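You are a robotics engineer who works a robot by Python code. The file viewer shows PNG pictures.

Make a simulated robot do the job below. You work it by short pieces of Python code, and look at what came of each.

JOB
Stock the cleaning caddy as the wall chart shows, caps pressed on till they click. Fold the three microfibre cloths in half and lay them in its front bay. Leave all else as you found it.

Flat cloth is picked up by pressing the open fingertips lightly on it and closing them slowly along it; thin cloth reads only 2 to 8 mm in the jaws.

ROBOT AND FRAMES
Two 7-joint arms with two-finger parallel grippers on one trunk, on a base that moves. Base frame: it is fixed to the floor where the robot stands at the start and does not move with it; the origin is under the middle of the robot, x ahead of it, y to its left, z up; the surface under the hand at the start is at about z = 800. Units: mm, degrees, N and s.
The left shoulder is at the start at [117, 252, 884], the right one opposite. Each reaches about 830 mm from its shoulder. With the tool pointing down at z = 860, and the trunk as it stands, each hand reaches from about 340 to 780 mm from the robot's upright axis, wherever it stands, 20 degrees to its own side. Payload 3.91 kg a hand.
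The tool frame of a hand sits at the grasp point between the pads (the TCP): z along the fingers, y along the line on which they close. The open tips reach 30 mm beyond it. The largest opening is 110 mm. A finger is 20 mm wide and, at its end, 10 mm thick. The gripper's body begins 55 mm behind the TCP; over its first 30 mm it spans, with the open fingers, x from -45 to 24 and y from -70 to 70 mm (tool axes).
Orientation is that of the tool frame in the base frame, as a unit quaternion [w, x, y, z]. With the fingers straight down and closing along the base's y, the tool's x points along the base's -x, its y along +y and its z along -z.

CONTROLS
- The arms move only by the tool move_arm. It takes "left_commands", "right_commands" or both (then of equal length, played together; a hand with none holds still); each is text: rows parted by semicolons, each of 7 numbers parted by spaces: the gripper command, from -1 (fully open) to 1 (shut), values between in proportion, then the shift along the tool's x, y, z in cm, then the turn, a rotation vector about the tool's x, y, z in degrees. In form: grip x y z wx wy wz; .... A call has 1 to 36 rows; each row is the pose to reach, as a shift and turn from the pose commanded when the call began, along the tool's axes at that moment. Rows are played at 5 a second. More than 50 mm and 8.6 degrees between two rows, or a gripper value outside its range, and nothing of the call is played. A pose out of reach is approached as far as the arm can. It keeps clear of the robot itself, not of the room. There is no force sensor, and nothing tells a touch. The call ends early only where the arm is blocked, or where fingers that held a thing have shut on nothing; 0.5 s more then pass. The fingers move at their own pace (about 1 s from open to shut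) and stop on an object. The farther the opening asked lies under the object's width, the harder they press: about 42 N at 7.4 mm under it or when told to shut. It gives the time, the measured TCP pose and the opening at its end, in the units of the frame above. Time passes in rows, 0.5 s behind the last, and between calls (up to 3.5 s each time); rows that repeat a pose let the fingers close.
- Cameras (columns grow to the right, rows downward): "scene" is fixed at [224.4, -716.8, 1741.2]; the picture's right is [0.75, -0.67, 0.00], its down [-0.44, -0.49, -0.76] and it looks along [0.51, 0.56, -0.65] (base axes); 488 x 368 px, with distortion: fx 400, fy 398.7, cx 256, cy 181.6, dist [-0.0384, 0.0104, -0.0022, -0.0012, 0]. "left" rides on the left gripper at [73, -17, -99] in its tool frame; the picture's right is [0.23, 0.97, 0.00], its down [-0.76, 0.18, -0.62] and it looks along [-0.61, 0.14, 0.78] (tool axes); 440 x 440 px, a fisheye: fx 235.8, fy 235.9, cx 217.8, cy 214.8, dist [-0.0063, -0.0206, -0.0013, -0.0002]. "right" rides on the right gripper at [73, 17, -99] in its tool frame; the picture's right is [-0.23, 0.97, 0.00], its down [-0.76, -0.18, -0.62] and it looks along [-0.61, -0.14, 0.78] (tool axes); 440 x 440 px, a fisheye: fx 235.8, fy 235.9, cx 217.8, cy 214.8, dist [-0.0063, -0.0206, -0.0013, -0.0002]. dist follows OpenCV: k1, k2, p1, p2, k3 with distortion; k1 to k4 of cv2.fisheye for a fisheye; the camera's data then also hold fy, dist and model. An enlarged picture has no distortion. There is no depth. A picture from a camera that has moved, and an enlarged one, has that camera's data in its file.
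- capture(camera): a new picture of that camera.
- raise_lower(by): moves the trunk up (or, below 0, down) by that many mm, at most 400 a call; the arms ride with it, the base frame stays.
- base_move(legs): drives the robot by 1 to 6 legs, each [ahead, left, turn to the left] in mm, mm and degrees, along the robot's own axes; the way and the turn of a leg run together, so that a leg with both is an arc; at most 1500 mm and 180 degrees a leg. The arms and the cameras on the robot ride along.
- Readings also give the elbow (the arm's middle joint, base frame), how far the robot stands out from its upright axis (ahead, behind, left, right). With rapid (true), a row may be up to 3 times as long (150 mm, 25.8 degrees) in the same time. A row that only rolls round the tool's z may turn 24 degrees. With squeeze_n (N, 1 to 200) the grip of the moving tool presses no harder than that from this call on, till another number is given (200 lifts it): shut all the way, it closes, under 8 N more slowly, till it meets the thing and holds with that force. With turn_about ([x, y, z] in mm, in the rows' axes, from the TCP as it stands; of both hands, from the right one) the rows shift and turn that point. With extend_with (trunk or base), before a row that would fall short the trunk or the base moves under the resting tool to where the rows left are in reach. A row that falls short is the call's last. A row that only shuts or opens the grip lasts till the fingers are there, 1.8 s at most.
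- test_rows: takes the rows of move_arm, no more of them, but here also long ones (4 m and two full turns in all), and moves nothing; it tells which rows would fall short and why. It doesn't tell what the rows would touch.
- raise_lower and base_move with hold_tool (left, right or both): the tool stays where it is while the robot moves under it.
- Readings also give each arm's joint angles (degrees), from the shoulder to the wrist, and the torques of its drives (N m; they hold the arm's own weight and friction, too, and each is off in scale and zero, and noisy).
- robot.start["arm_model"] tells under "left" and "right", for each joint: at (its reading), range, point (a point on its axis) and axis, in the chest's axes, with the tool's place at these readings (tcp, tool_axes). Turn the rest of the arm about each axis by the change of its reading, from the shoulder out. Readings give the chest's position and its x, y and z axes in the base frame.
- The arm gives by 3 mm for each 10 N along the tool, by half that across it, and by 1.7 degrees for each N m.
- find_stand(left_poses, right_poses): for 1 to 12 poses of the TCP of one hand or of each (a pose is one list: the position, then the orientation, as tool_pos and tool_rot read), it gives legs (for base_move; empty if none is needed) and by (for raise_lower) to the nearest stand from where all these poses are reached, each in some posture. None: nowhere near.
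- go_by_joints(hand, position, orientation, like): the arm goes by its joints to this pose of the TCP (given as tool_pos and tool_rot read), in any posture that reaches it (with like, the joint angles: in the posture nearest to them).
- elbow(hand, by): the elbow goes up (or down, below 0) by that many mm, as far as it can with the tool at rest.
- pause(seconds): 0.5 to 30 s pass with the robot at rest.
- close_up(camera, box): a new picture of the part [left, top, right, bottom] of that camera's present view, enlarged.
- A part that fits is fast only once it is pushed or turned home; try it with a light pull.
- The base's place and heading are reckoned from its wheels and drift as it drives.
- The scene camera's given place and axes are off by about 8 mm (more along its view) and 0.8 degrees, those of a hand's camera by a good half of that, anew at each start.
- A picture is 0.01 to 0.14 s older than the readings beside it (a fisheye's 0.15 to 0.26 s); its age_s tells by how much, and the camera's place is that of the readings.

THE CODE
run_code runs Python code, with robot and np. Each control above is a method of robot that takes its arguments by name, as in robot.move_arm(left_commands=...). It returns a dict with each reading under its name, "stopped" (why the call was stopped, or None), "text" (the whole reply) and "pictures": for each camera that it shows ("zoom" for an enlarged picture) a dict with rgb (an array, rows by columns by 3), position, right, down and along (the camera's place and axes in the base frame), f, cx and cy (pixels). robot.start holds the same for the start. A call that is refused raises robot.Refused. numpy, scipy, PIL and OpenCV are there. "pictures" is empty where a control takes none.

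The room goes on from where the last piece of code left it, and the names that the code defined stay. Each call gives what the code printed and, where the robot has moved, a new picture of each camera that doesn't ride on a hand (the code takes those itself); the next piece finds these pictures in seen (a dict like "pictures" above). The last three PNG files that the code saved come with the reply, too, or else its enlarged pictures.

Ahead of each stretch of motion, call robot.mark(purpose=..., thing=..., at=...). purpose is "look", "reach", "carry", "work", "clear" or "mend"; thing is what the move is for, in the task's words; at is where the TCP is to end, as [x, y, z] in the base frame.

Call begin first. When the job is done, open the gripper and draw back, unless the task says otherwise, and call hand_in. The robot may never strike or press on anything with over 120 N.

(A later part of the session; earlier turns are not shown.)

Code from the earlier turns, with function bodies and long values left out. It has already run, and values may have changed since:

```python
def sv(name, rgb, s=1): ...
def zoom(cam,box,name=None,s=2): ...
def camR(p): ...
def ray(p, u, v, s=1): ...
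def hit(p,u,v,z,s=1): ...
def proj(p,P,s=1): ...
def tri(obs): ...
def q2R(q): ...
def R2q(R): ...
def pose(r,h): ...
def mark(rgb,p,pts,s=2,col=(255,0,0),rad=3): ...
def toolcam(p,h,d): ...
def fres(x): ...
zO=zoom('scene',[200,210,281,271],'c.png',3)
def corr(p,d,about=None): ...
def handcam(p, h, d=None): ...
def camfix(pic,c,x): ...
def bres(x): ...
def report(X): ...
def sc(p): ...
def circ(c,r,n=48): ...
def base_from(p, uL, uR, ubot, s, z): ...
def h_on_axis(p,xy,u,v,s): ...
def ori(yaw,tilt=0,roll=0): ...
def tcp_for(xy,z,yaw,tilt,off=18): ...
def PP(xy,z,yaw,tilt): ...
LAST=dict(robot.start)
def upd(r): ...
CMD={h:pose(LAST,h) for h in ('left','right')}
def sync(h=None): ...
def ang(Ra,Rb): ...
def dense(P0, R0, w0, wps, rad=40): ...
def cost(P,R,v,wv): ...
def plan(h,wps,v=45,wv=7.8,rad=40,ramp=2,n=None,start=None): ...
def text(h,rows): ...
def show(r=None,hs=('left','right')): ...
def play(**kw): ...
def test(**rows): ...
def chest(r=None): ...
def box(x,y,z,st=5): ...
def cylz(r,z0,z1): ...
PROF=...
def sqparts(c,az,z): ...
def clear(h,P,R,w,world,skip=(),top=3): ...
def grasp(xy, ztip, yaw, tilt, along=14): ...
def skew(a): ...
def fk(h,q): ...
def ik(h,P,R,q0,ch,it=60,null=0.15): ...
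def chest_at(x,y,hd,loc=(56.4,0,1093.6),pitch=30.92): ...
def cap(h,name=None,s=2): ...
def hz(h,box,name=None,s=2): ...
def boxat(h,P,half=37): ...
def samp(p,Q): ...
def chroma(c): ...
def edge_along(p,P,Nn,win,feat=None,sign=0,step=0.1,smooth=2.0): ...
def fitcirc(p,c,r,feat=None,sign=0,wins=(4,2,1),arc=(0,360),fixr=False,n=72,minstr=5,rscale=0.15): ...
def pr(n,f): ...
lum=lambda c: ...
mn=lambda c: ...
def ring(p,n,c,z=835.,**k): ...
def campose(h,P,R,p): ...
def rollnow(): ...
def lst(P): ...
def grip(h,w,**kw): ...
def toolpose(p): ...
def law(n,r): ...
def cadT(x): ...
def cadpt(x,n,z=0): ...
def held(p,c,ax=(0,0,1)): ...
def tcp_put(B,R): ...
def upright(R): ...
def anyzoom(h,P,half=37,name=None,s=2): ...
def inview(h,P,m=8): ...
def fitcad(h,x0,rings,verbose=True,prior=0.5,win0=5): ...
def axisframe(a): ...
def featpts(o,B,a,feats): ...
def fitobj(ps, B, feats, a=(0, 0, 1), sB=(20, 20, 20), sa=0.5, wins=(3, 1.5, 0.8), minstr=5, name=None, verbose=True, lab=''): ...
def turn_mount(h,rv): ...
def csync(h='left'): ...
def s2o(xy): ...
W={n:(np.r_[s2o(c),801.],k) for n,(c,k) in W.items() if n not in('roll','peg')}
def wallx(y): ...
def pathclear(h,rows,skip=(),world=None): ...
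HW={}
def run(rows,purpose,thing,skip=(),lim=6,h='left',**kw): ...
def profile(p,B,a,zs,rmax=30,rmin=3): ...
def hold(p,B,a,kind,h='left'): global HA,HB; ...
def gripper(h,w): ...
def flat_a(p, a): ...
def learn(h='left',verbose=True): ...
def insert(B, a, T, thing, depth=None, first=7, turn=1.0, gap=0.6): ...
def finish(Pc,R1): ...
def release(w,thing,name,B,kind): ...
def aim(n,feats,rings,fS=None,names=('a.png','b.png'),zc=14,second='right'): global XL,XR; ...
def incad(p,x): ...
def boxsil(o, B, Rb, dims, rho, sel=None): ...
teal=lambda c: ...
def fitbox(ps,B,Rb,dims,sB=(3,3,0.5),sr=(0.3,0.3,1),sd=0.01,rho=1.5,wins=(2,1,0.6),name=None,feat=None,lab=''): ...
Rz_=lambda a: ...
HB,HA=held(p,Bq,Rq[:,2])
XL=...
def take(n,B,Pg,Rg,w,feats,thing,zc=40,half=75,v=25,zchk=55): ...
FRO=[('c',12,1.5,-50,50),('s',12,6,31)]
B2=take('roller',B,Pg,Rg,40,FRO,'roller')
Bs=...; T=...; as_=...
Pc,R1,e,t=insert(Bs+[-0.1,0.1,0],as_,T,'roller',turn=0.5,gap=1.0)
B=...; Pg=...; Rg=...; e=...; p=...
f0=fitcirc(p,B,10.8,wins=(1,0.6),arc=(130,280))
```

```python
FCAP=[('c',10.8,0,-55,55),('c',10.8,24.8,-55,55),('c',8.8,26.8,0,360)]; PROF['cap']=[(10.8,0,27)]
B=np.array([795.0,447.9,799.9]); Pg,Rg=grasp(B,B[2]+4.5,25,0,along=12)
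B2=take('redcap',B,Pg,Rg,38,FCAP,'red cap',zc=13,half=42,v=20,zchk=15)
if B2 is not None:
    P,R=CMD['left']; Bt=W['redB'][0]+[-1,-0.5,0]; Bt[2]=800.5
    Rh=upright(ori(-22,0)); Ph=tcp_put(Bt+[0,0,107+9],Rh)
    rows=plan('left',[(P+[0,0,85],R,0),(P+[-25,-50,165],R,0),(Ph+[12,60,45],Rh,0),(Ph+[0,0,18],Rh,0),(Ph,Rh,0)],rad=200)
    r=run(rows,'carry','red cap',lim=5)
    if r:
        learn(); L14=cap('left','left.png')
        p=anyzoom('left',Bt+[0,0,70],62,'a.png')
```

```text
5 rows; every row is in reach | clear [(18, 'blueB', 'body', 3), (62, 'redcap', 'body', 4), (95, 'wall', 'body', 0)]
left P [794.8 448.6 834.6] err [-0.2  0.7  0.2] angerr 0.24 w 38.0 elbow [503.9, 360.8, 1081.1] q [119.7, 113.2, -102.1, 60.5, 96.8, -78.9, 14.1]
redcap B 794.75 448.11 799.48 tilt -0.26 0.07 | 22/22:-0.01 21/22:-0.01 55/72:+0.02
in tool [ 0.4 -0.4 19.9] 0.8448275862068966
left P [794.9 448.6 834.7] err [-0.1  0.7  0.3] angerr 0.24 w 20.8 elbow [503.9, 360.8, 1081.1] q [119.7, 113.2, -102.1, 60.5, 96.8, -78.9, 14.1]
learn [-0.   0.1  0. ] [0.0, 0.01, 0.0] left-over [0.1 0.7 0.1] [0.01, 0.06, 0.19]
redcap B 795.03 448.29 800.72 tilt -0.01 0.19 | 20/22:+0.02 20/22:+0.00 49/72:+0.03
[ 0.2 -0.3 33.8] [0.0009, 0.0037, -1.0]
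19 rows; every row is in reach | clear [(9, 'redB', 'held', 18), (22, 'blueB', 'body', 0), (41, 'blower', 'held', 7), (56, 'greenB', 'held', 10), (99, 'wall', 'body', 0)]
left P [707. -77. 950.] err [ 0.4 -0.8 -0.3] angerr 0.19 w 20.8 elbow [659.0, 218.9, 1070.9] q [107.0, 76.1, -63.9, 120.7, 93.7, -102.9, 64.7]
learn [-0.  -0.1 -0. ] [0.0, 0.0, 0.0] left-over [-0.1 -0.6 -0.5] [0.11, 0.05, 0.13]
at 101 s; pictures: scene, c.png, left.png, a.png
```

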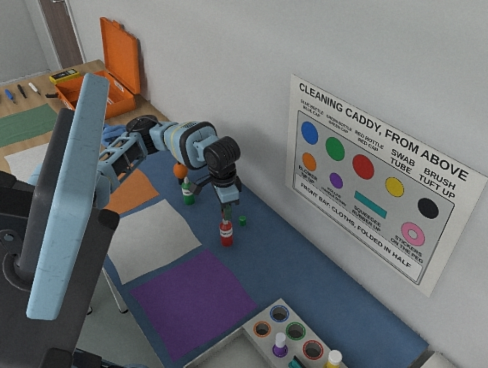

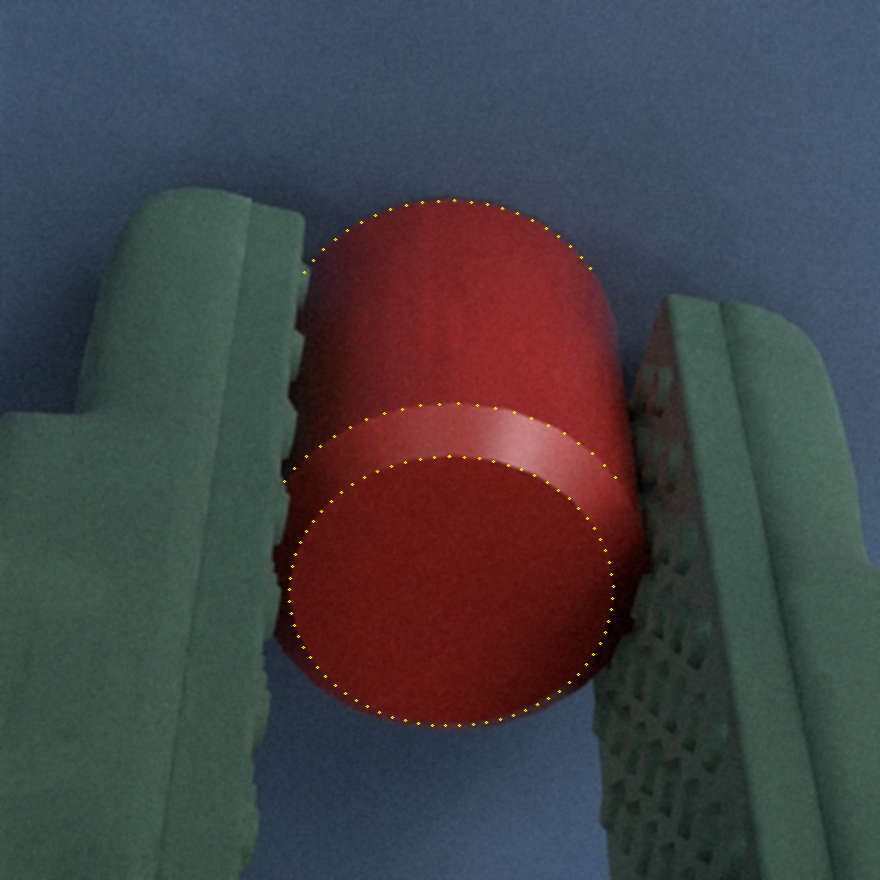

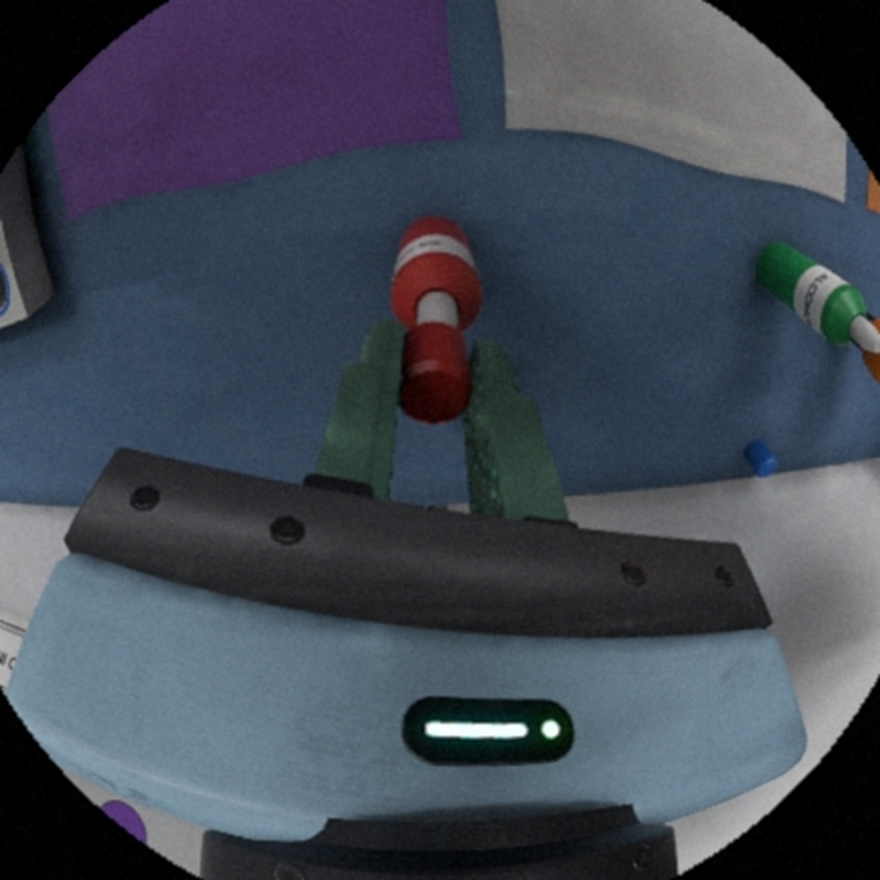

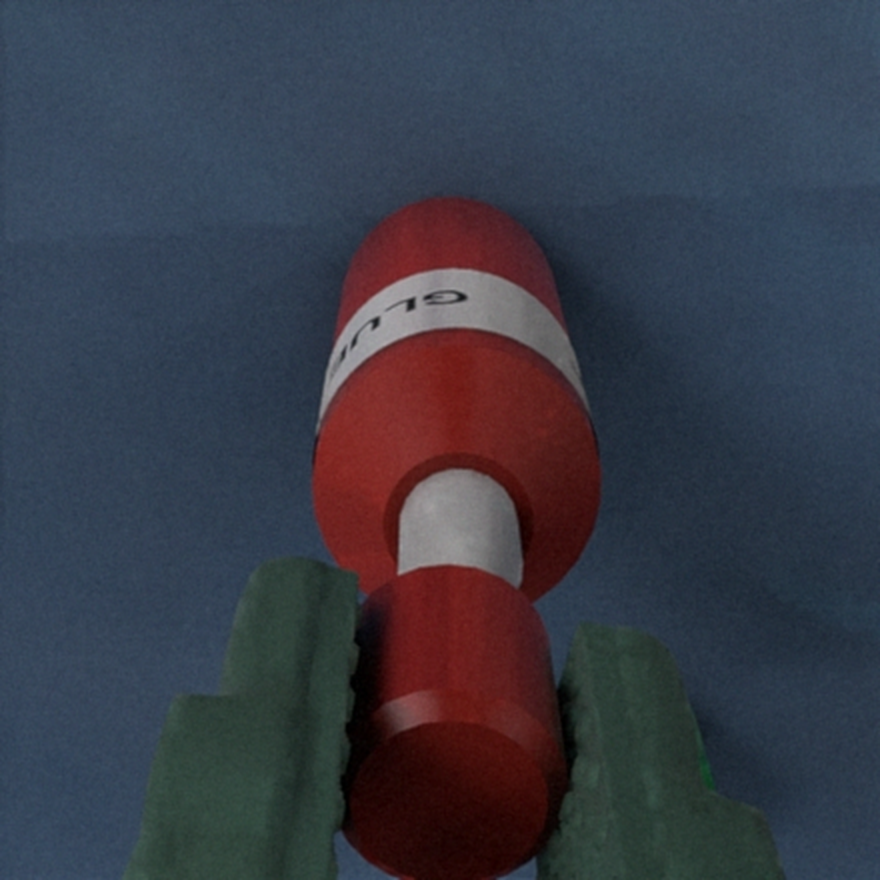

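```python
FB=[('c',18,1,-45,45),('s',18,5,35),('c',18,75.3,80,125),('c',18,75.3,-125,-80),('c',7,86.8,-70,70)]
p=anyzoom('left',Bt+[0,0,70],45)
Bb,ab,inl=fitobj(p,Bt,FB,sB=(9,9,2),sa=0.3,wins=(4,2,1),name='a.png',lab='bottle')
for r_,z_,arc in ((18.3,42,(110,210)),(18.3,68,(110,210)),(8.8,86.8,(80,240)),(7,86.8,(90,230))):
    f=fitcirc(p,Bb+[0,0,z_],r_,wins=(1,0.6),arc=arc,minstr=3); pr('z%.0f'%z_,f)
Bc=p['P']+p['R']@HB; print('cap',Bc,'offset',Bc-Bb,np.degrees((p['R']@HA)[:2]))
ps=anyzoom('scene',[700.9,-68.2,870],37,'b.png',3)
Bsb,_,_=fitobj(ps,[700.9,-68.2,799.9],[('c',18,1,-45,45),('s',18,5,35),('c',7,86.8,-60,60),('s',7,88,96)],sB=(3,3,0.1),sa=0.1,wins=(2,1),lab='scene bottle')
```

```text
bottle B 704.04 -75.11 800.12 tilt 0.14 0.16 | 18/18:+0.05 39/50:-0.05 8/9:+0.08 8/9:+0.11 28/28:+0.00
z42 705.11 -75.10 842.12 r 18.61 n 72 rms 0.03
z68 705.38 -75.02 868.12 r 18.64 n 68 rms 0.06
z87 704.16 -74.85 886.92 r 8.90 n 72 rms 0.04
z87 704.22 -74.85 886.92 r 6.98 n 72 rms 0.03
cap [706.2 -76.9 916. ] offset [  2.1  -1.7 115.9] [ 0.1 -0.1]
scene bottle B 700.25 -68.47 799.91 tilt -0.05 0.09 | 18/18:+0.04 50/50:+0.10 24/24:-0.06 9/12:+0.10
at 101 s; pictures: a.png, b.png
```

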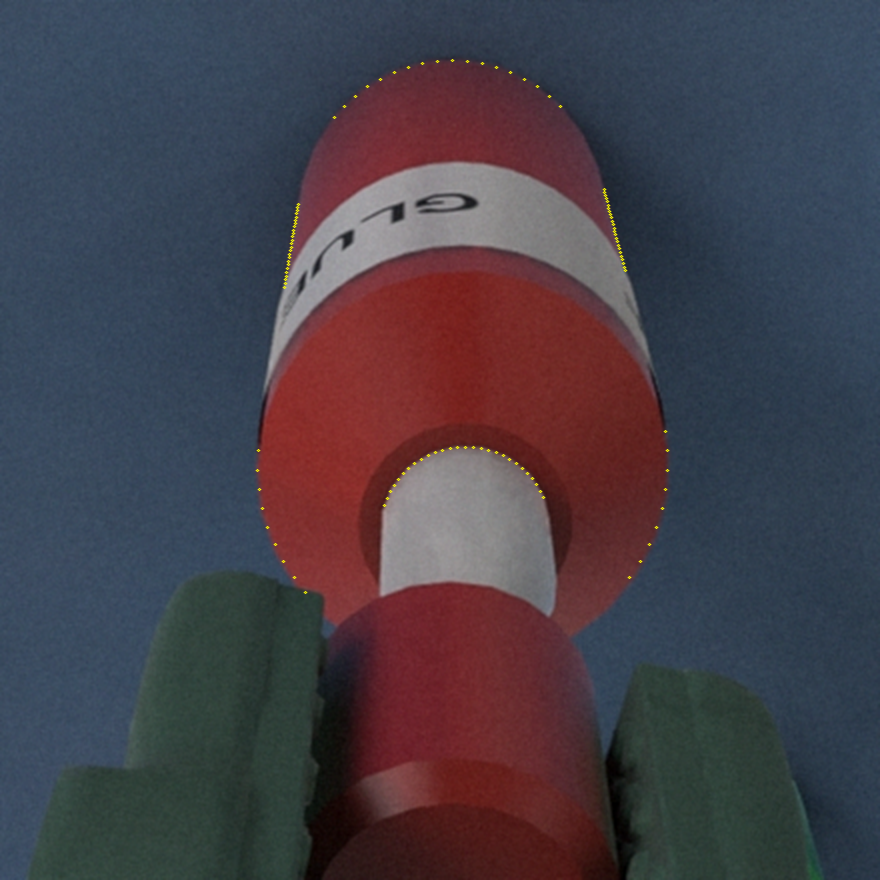

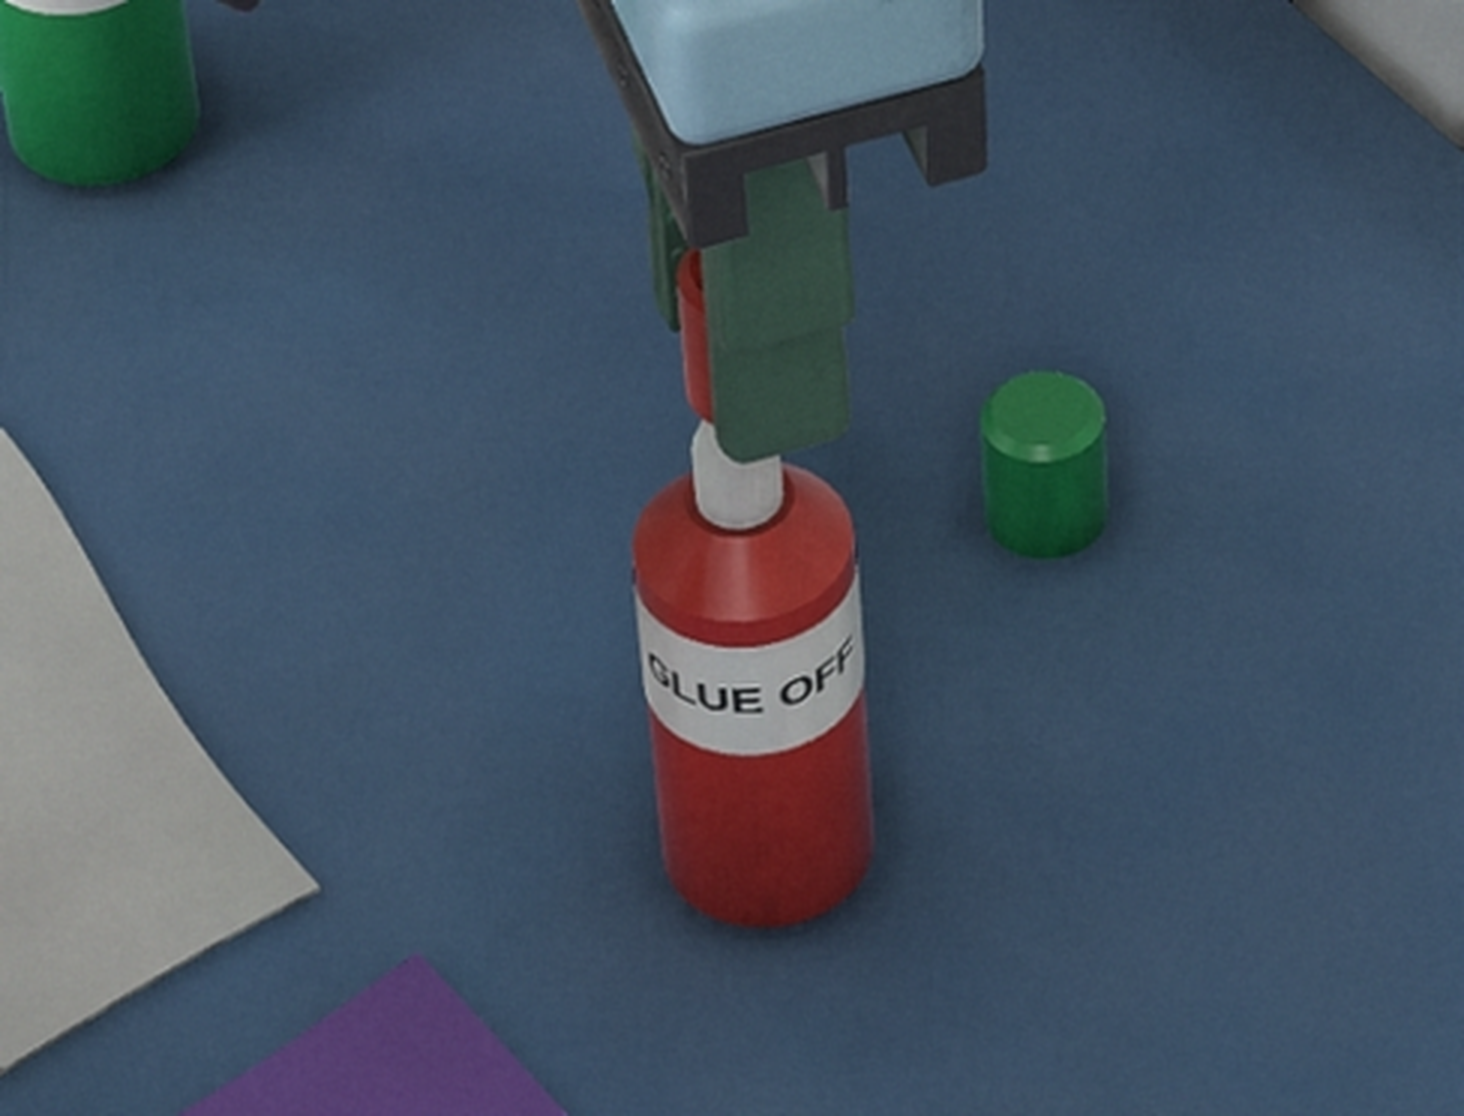

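```python
Bcs,_,_=fitobj(ps,np.array([700.25,-68.47,916])+[2,-2,0],[('s',10.8,4,22,(-1,))],sB=(2,2,0.1),sa=0.1,wins=(2,1),lab='scene cap')
v=(Bcs-ps['position'])[:2]; u=np.array([-v[1],v[0]])/np.linalg.norm(v); print('across',u,u@(Bcs-Bsb)[:2],u@np.array([2.0,-2.05]))
SEAT=np.array([704.2,-74.85,886.9]); P,R=CMD['left']; d=SEAT-Bc; Pseat=P+d
robot.mark(purpose='work',thing='red cap',at=lst(Pseat))
print(LAST['left_joint torques'])
r=play(left=plan('left',[(P+[d[0],d[1],-5],R,0),(Pseat+[0,0,-1],R,0)],v=7,rad=3)); print(LAST['left_joint torques'])
def capstate(Bb,name='a.png',sname='b.png',sxy=None):
    p=anyzoom('left',Bb+[0,0,85],50)
    Bc,ac,_=fitobj(p,p['P']+p['R']@HB,FCAP,a=p['R']@HA,sB=(1,1,4),sa=1,wins=(3,1.5,0.8),lab='cap')
    print('   slip in the fingers',p['R'].T@(Bc-p['P'])-HB)
    Bn,an,_=fitobj(p,Bb,FB[:2]+[('c',18,75.3,80,105),('c',18,75.3,-105,-80),('c',18.3,40.6,-45,45),('c',18.3,66.9,-45,45)],sB=(4,4,4),sa=1,wins=(3,1.5,0.8),lab='bottle',name=name)
    print('   cap above bottle foot',Bc-Bn)
    if sxy is not None: anyzoom('scene',[*sxy,870],37,sname,3)
    return p,Bc,Bn,an
p,Bc1,Bn1,_=capstate(Bb,sxy=(700.9,-68.2))
```

```text
scene cap B 702.50 -70.65 916.00 tilt 0.00 -0.00 | 15/15:-0.01
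across [-0.8  0.6] -3.0998971087793867 -2.826397758449307
[11.24, 3.44, 9.1, -0.38, 0.04, 0.02, -0.01]
left P [704.6 -74.5 924.7] err [-0.  -0.3  4.5] angerr 0.10 w 20.8 elbow [655.1, 226.0, 1067.0] q [103.6, 77.4, -65.1, 122.1, 91.1, -99.0, 64.4]
[5.73, 4.05, 4.78, 0.31, -0.05, 0.34, 0.02]
cap B 704.12 -74.61 890.14 tilt 0.13 0.05 | 17/22:-0.01 20/22:-0.01 67/72:+0.00
   slip in the fingers [-0.3  0.1  0.8]
bottle B 704.63 -75.16 803.67 tilt 0.22 0.08 | 0/18:+0.57 42/50:+0.00 4/8:+0.20 8/8:-0.14 18/18:-0.02 18/18:+0.00
   cap above bottle foot [-0.5  0.6 86.5]
at 102 s; pictures: scene, a.png, b.png
```

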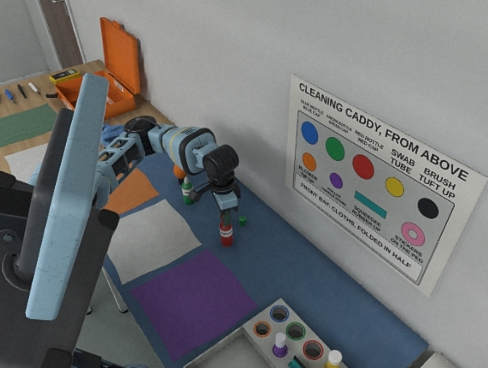

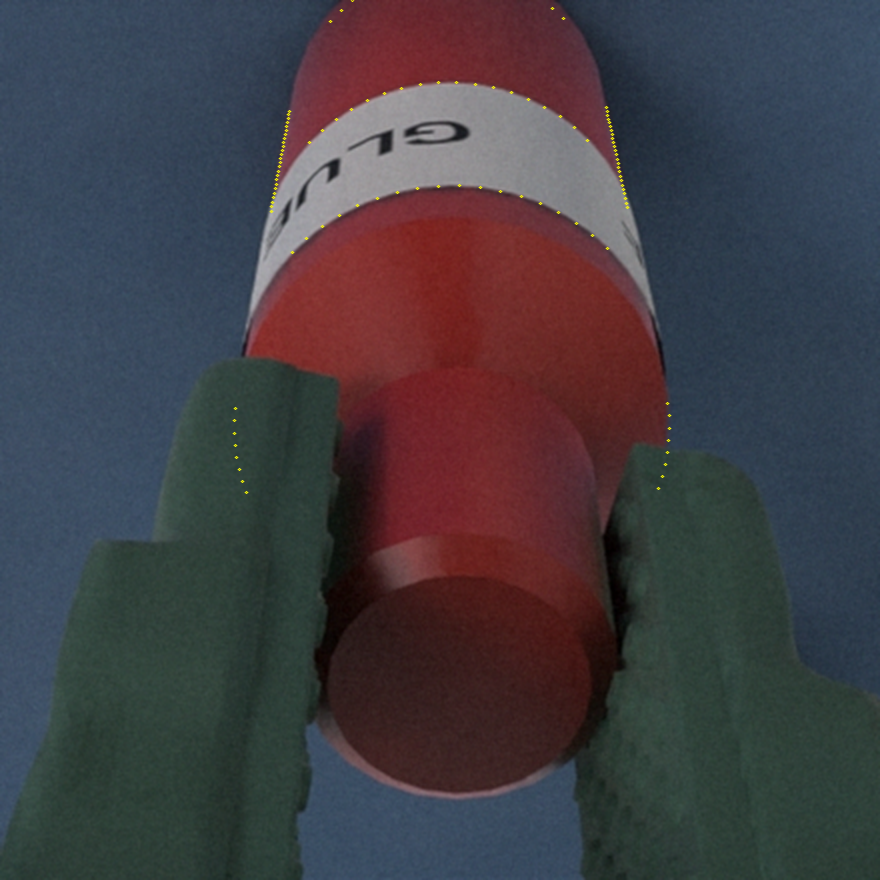

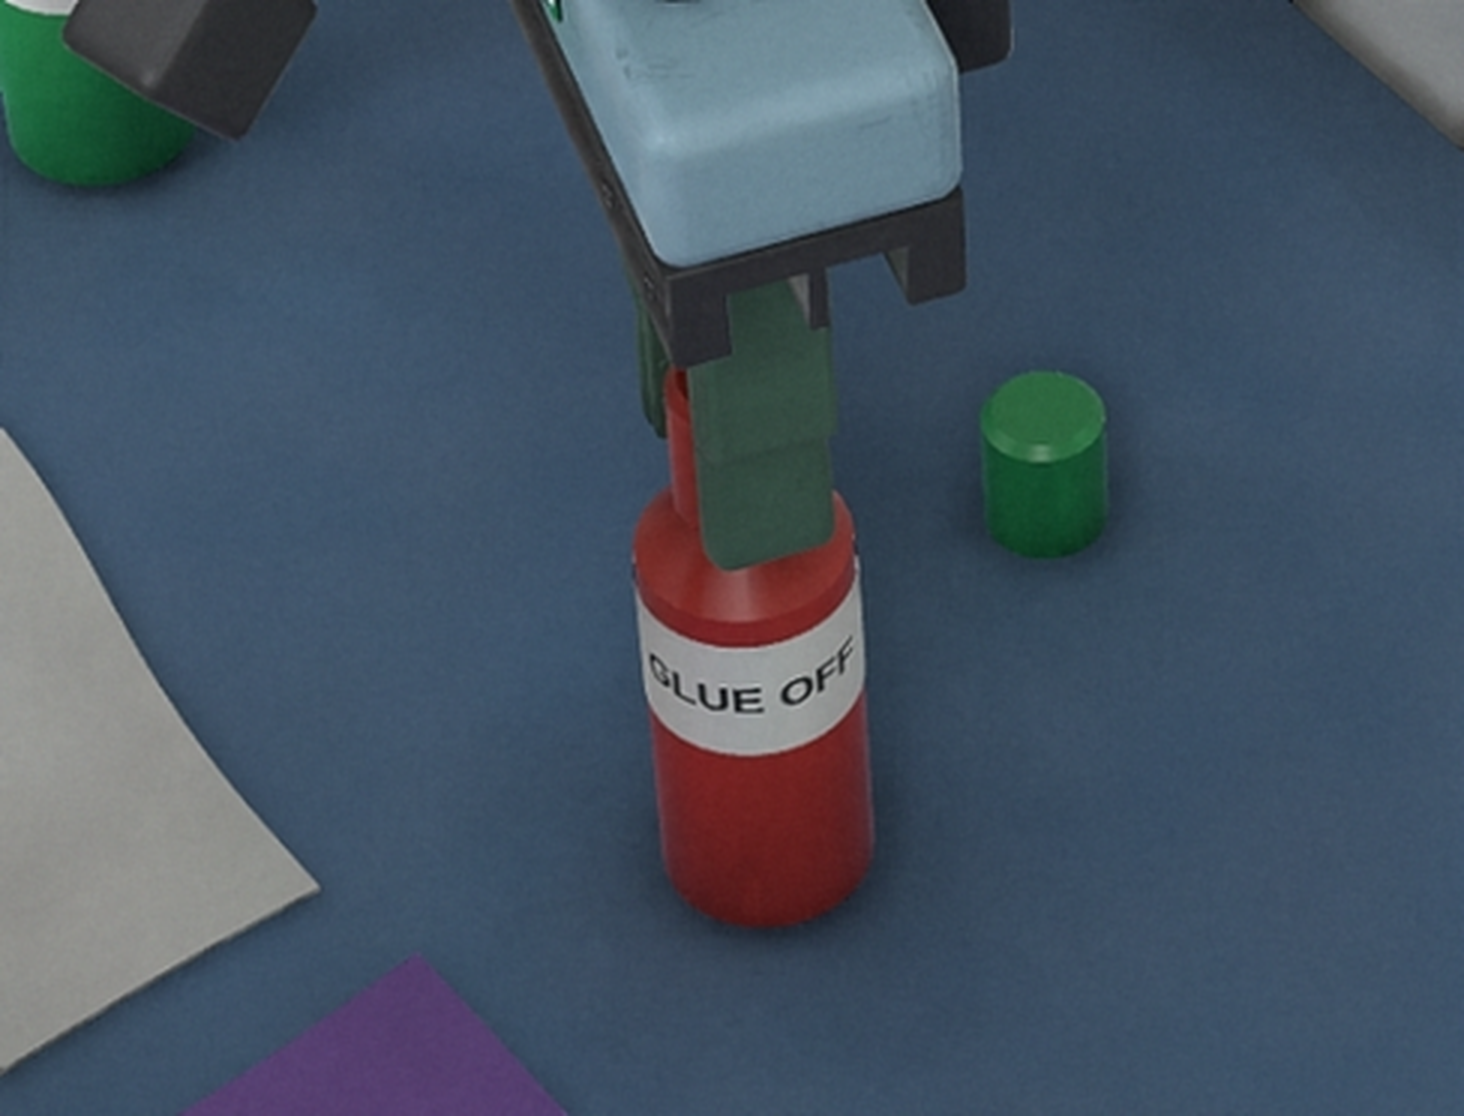

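```python
r=play(left=[(Pseat+[0,0,-z],R,0) for z in (3,5.5,7.5)]); print(LAST['left_joint torques'],'TCP above seat',LAST['left_tool_pos'][2]-Pseat[2])
p,Bc1,Bn1,_=capstate(Bb,sxy=(700.9,-68.2))
```

```text
left P [704.  -74.4 923.8] err [-0.6 -0.2 10.1] angerr 0.28 w 20.8 elbow [654.9, 226.1, 1066.0] q [103.3, 77.4, -65.0, 122.1, 90.8, -98.7, 64.3]
[2.08, 4.11, 1.22, -0.67, -0.26, 0.47, -0.08] TCP above seat 2.6281476215840485
cap B 703.76 -74.43 889.31 tilt 0.01 0.11 | 20/22:-0.03 20/22:+0.00 65/72:+0.00
   slip in the fingers [-0.3  0.1  0.7]
bottle B 704.63 -74.86 803.49 tilt 0.37 0.10 | 0/18:+9.00 41/50:+0.03 1/8:-0.35 4/8:-0.17 18/18:-0.03 18/18:+0.00
   cap above bottle foot [-0.9  0.4 85.8]
at 103 s; pictures: scene, a.png, b.png
```

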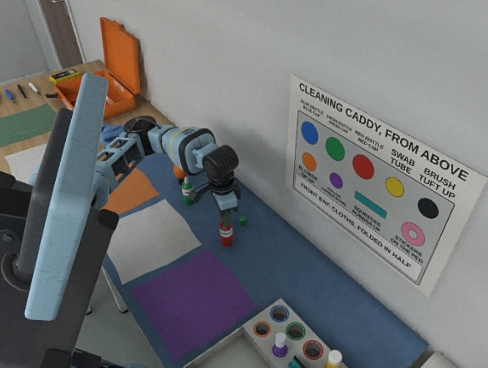

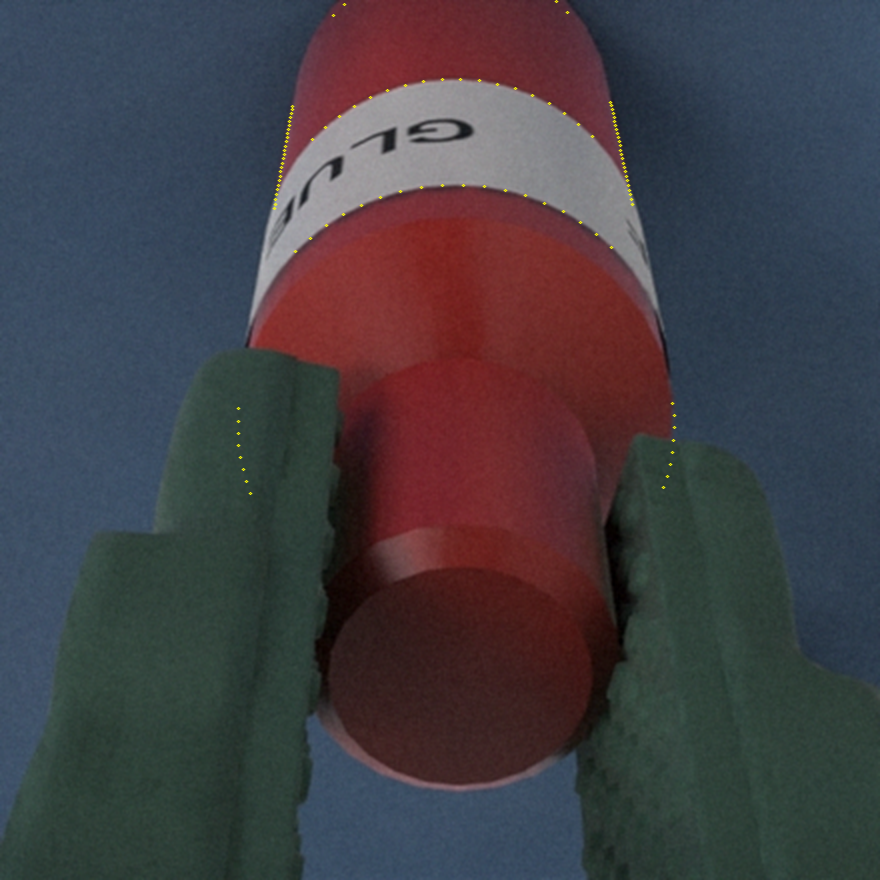

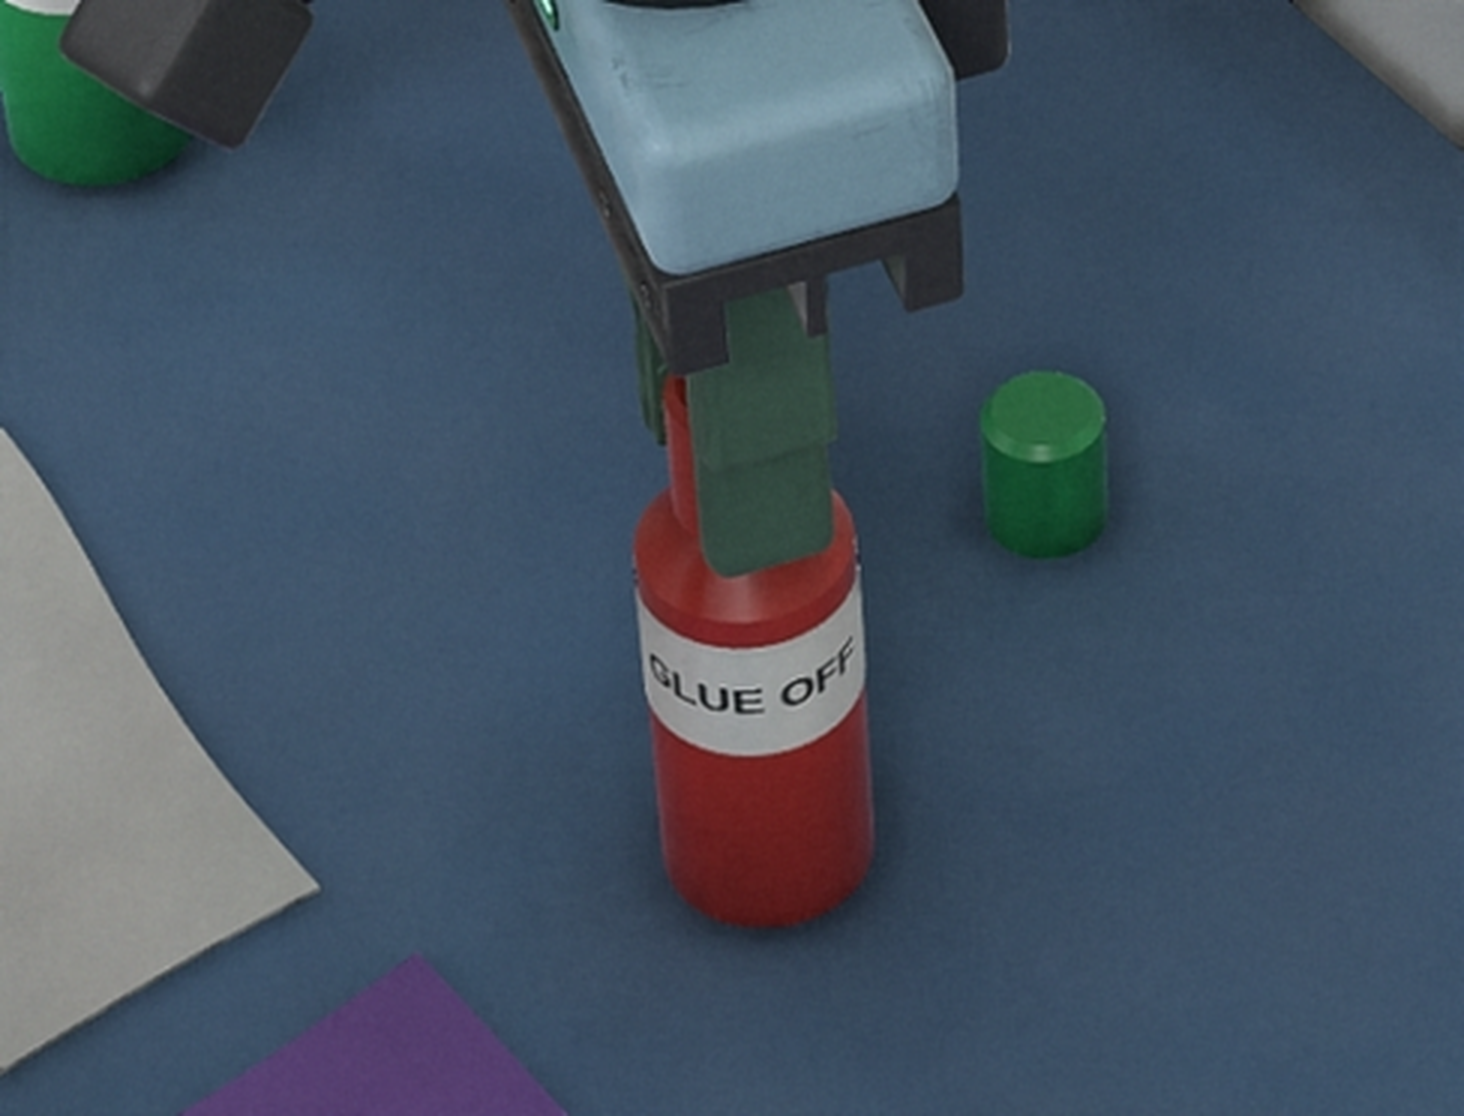

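```python
r=play(left=[(Pseat+[0,0,-z],R,0) for z in (10,12.5)]); print(LAST['left_joint torques'],'TCP above seat',LAST['left_tool_pos'][2]-Pseat[2])
p,Bc1,Bn1,_=capstate(Bb,sxy=(700.9,-68.2))
```

```text
left P [704.3 -74.7 922.6] err [-0.3 -0.5 13.9] angerr 0.56 w 21.0 elbow [654.9, 227.0, 1065.9] q [103.0, 77.5, -65.0, 122.2, 90.4, -98.2, 64.3]
[-0.67, 3.57, -1.87, 0.18, -0.21, 0.57, -0.07] TCP above seat 1.4281476215841167
cap B 704.28 -74.93 888.13 tilt -0.02 0.12 | 19/22:-0.02 19/22:+0.00 67/72:-0.01
   slip in the fingers [-0.2  0.1  0.5]
bottle B 705.08 -75.25 802.32 tilt 0.39 0.04 | 0/18:+9.00 41/50:+0.03 2/8:-0.18 6/8:-0.17 18/18:-0.03 18/18:+0.00
   cap above bottle foot [-0.8  0.3 85.8]
at 104 s; pictures: scene, a.png, b.png
```

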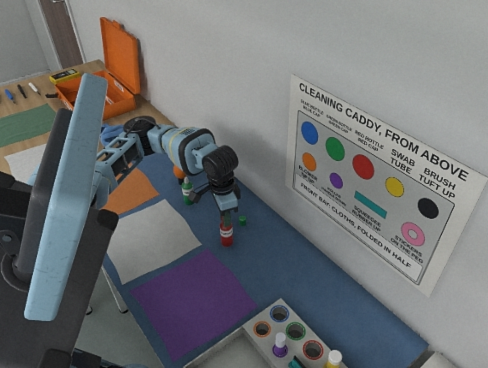

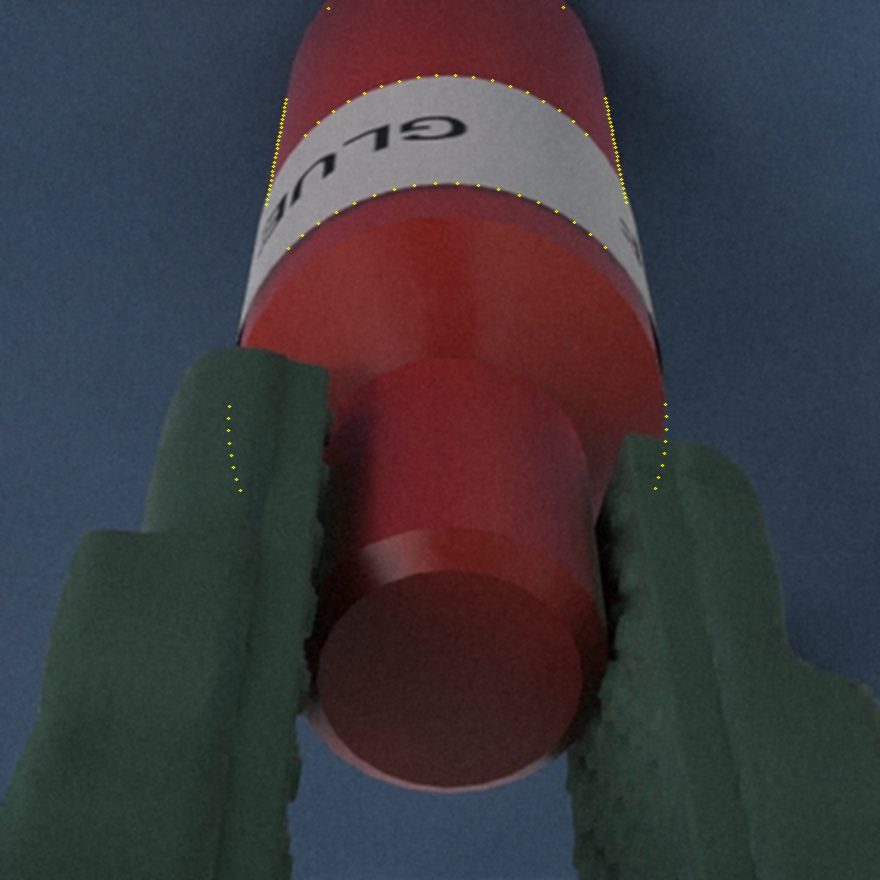

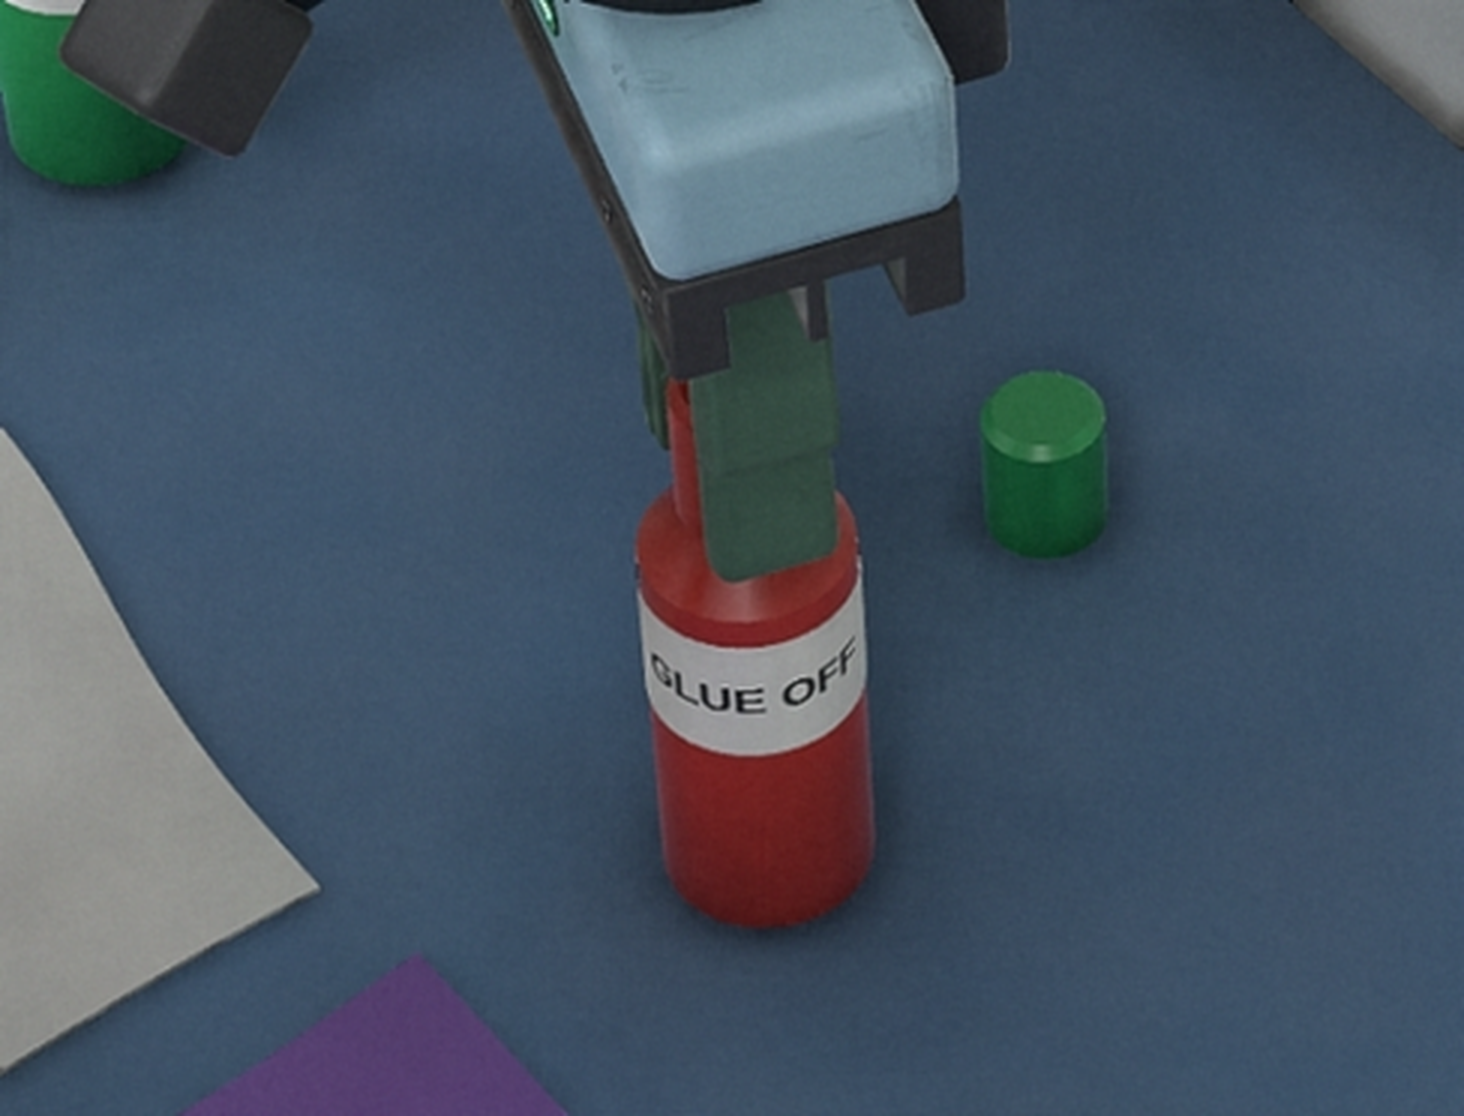

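```python
r=play(left=[(Pseat+[0,0,z],R,0) for z in (-7,-1,4,8,10.5,11)]); print(LAST['left_joint torques'],'TCP above seat',LAST['left_tool_pos'][2]-Pseat[2])
ps=anyzoom('scene',[700.9,-68.2,870],37,'b.png',3)
p=anyzoom('left',Bb+[0,0,65],55,'a.png')
```

```text
left P [704.1 -74.3 931.7] err [-0.5 -0.1 -0.5] angerr 0.19 w 20.8 elbow [656.0, 225.0, 1067.2] q [103.9, 77.1, -64.0, 122.0, 91.9, -100.3, 64.6]
[11.67, 4.06, 9.23, -0.1, 0.17, -0.02, -0.03] TCP above seat 10.52814762158414
at 105 s; pictures: scene, b.png, a.png
```

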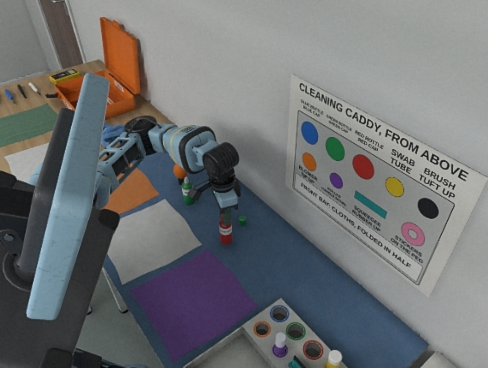

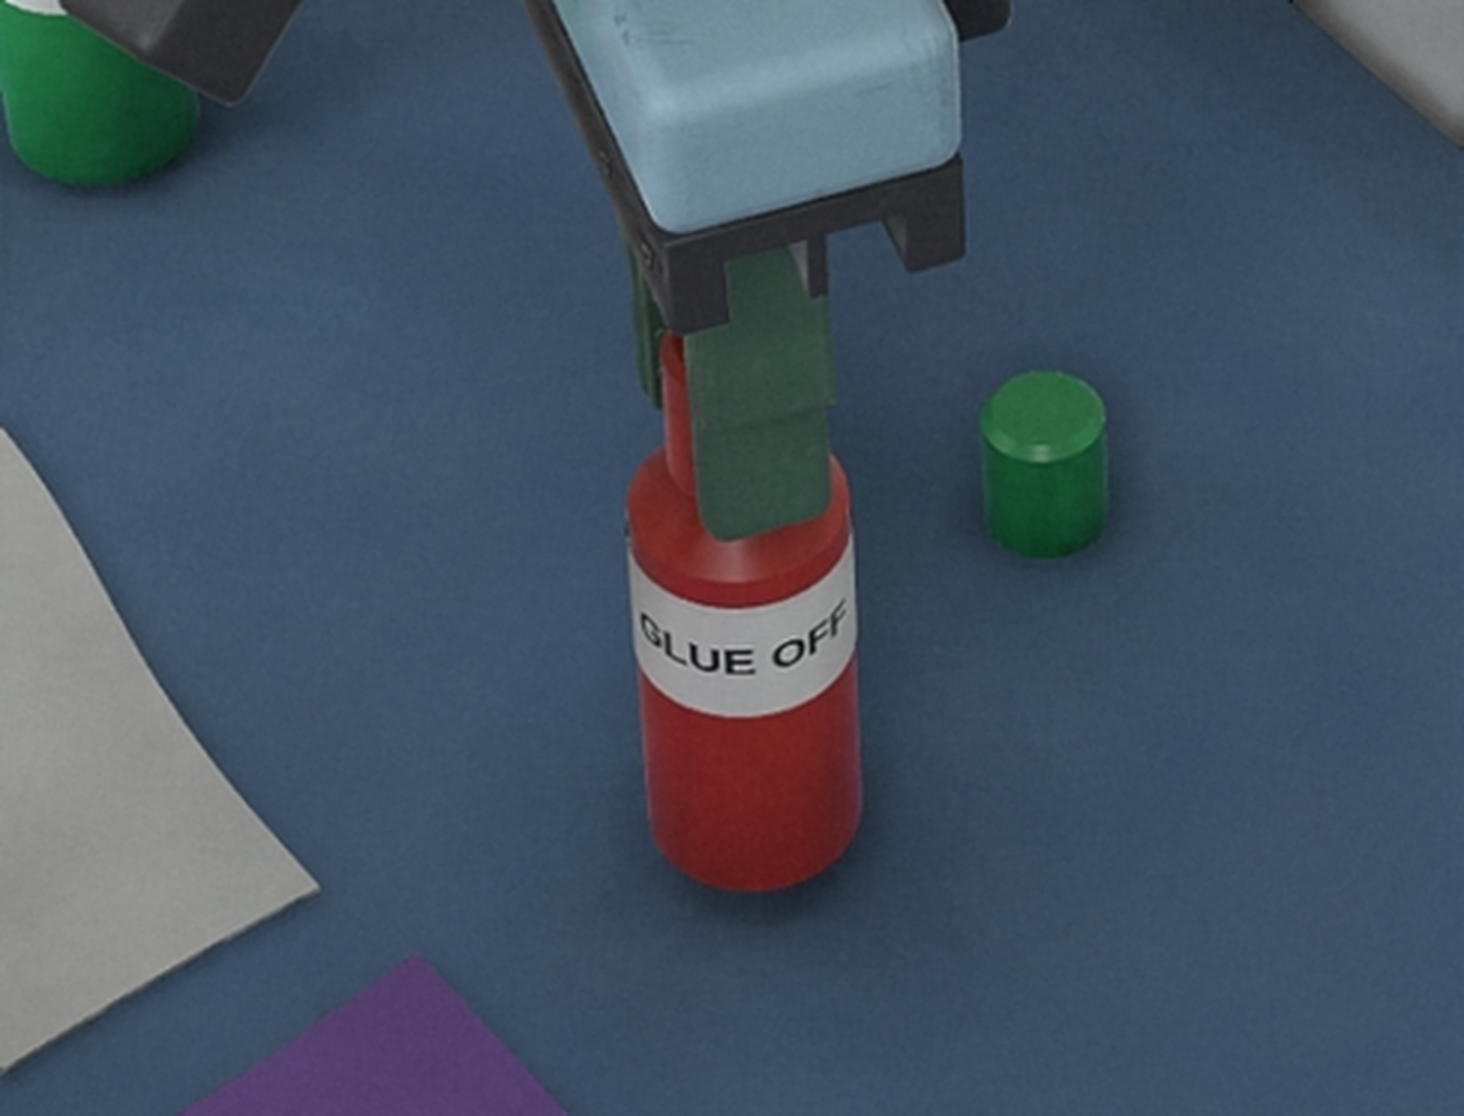

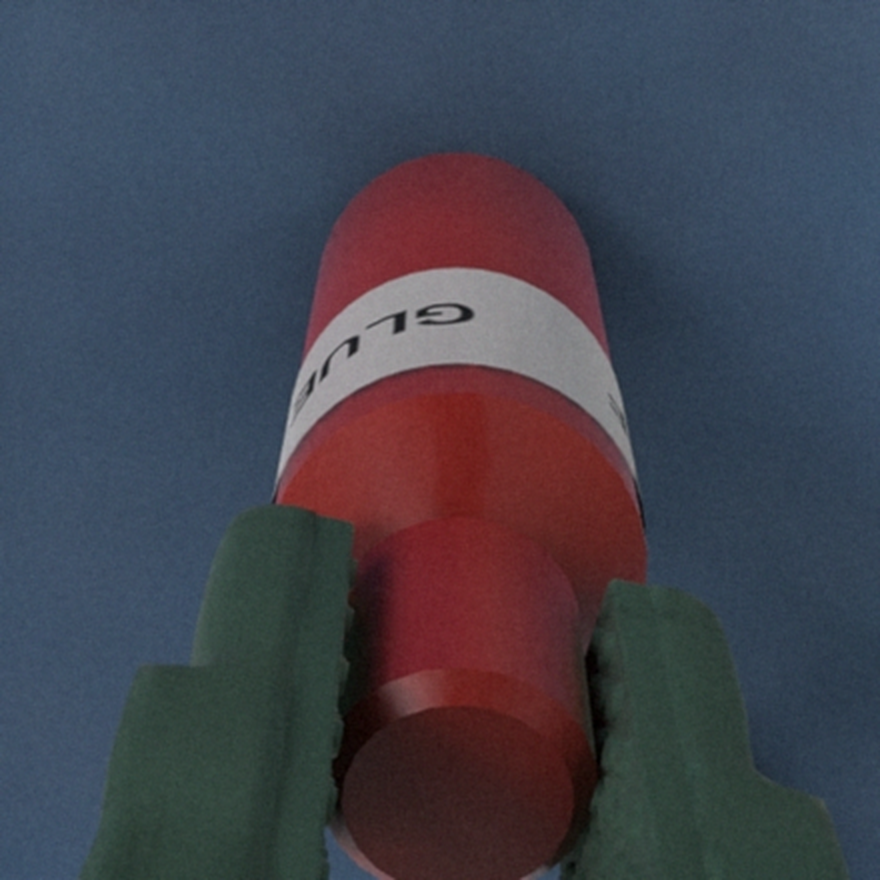

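```python
O=sc(zO); B0,_,_=fitobj(O,[700.25,-68.47,799.9],[('c',18,1,-45,45),('s',18,5,35),('c',7,86.8,-60,60),('s',7,88,96)],sB=(3,3,0.1),sa=0.1,wins=(2,1),lab='scene bottle')
for z_ in (43,70):
    Bz,_,_=fitobj(O,B0+[0,0,z_],[('c',18.3,0,-60,60)],sB=(0.02,0.02,5),sa=0.02,wins=(2,1),verbose=False); print('label edge',Bz[2]-B0[2])
FH=[('c',18,1,-50,50),('s',18,5,35),('c',18.3,43.6,-50,50),('c',18.3,69.9,-50,50)]
Bc,ac,_=fitobj(p,p['P']+p['R']@HB,FCAP[:2],a=p['R']@HA,sB=(1,1,0.7),sa=1,wins=(2,0.8),lab='cap')
Bn,an,_=fitobj(p,Bc-[0,0,88.0],FH,sB=(4,4,1),sa=1,wins=(3,1.5,0.8),lab='bottle',name='a.png'); print(Bc-Bn,Bn+88*an-Bc)
Bsn,asn,_=fitobj(ps,B0+[0,0,9],FH,sB=(4,4,3),sa=1,wins=(3,1.5,0.8),lab='bottle scene',name='b.png'); print(Bsn-B0,Bn-Bb)
```

```text
scene bottle B 700.34 -68.33 799.91 tilt -0.08 0.10 | 18/18:+0.04 47/50:+0.12 24/24:-0.05 11/12:+0.06
label edge 44.78332266253631
label edge 71.01937178387982
cap B 704.08 -74.19 897.95 tilt 0.80 -0.32 | 19/22:+0.02 19/22:-0.03
bottle B 703.23 -73.39 809.71 tilt 1.32 -0.57 | 20/20:+0.04 42/50:-0.01 20/20:-0.07 20/20:+0.03
[ 0.9 -0.8 88.2] [ 1.2 -0.1 -0.3]
bottle scene B 697.70 -69.07 811.48 tilt 1.09 0.12 | 20/20:+0.03 50/50:+0.10 11/20:-0.30 20/20:+0.02
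[-2.6 -0.7 11.6] [-0.8  1.7  9.6]
at 105 s; pictures: a.png, b.png
```

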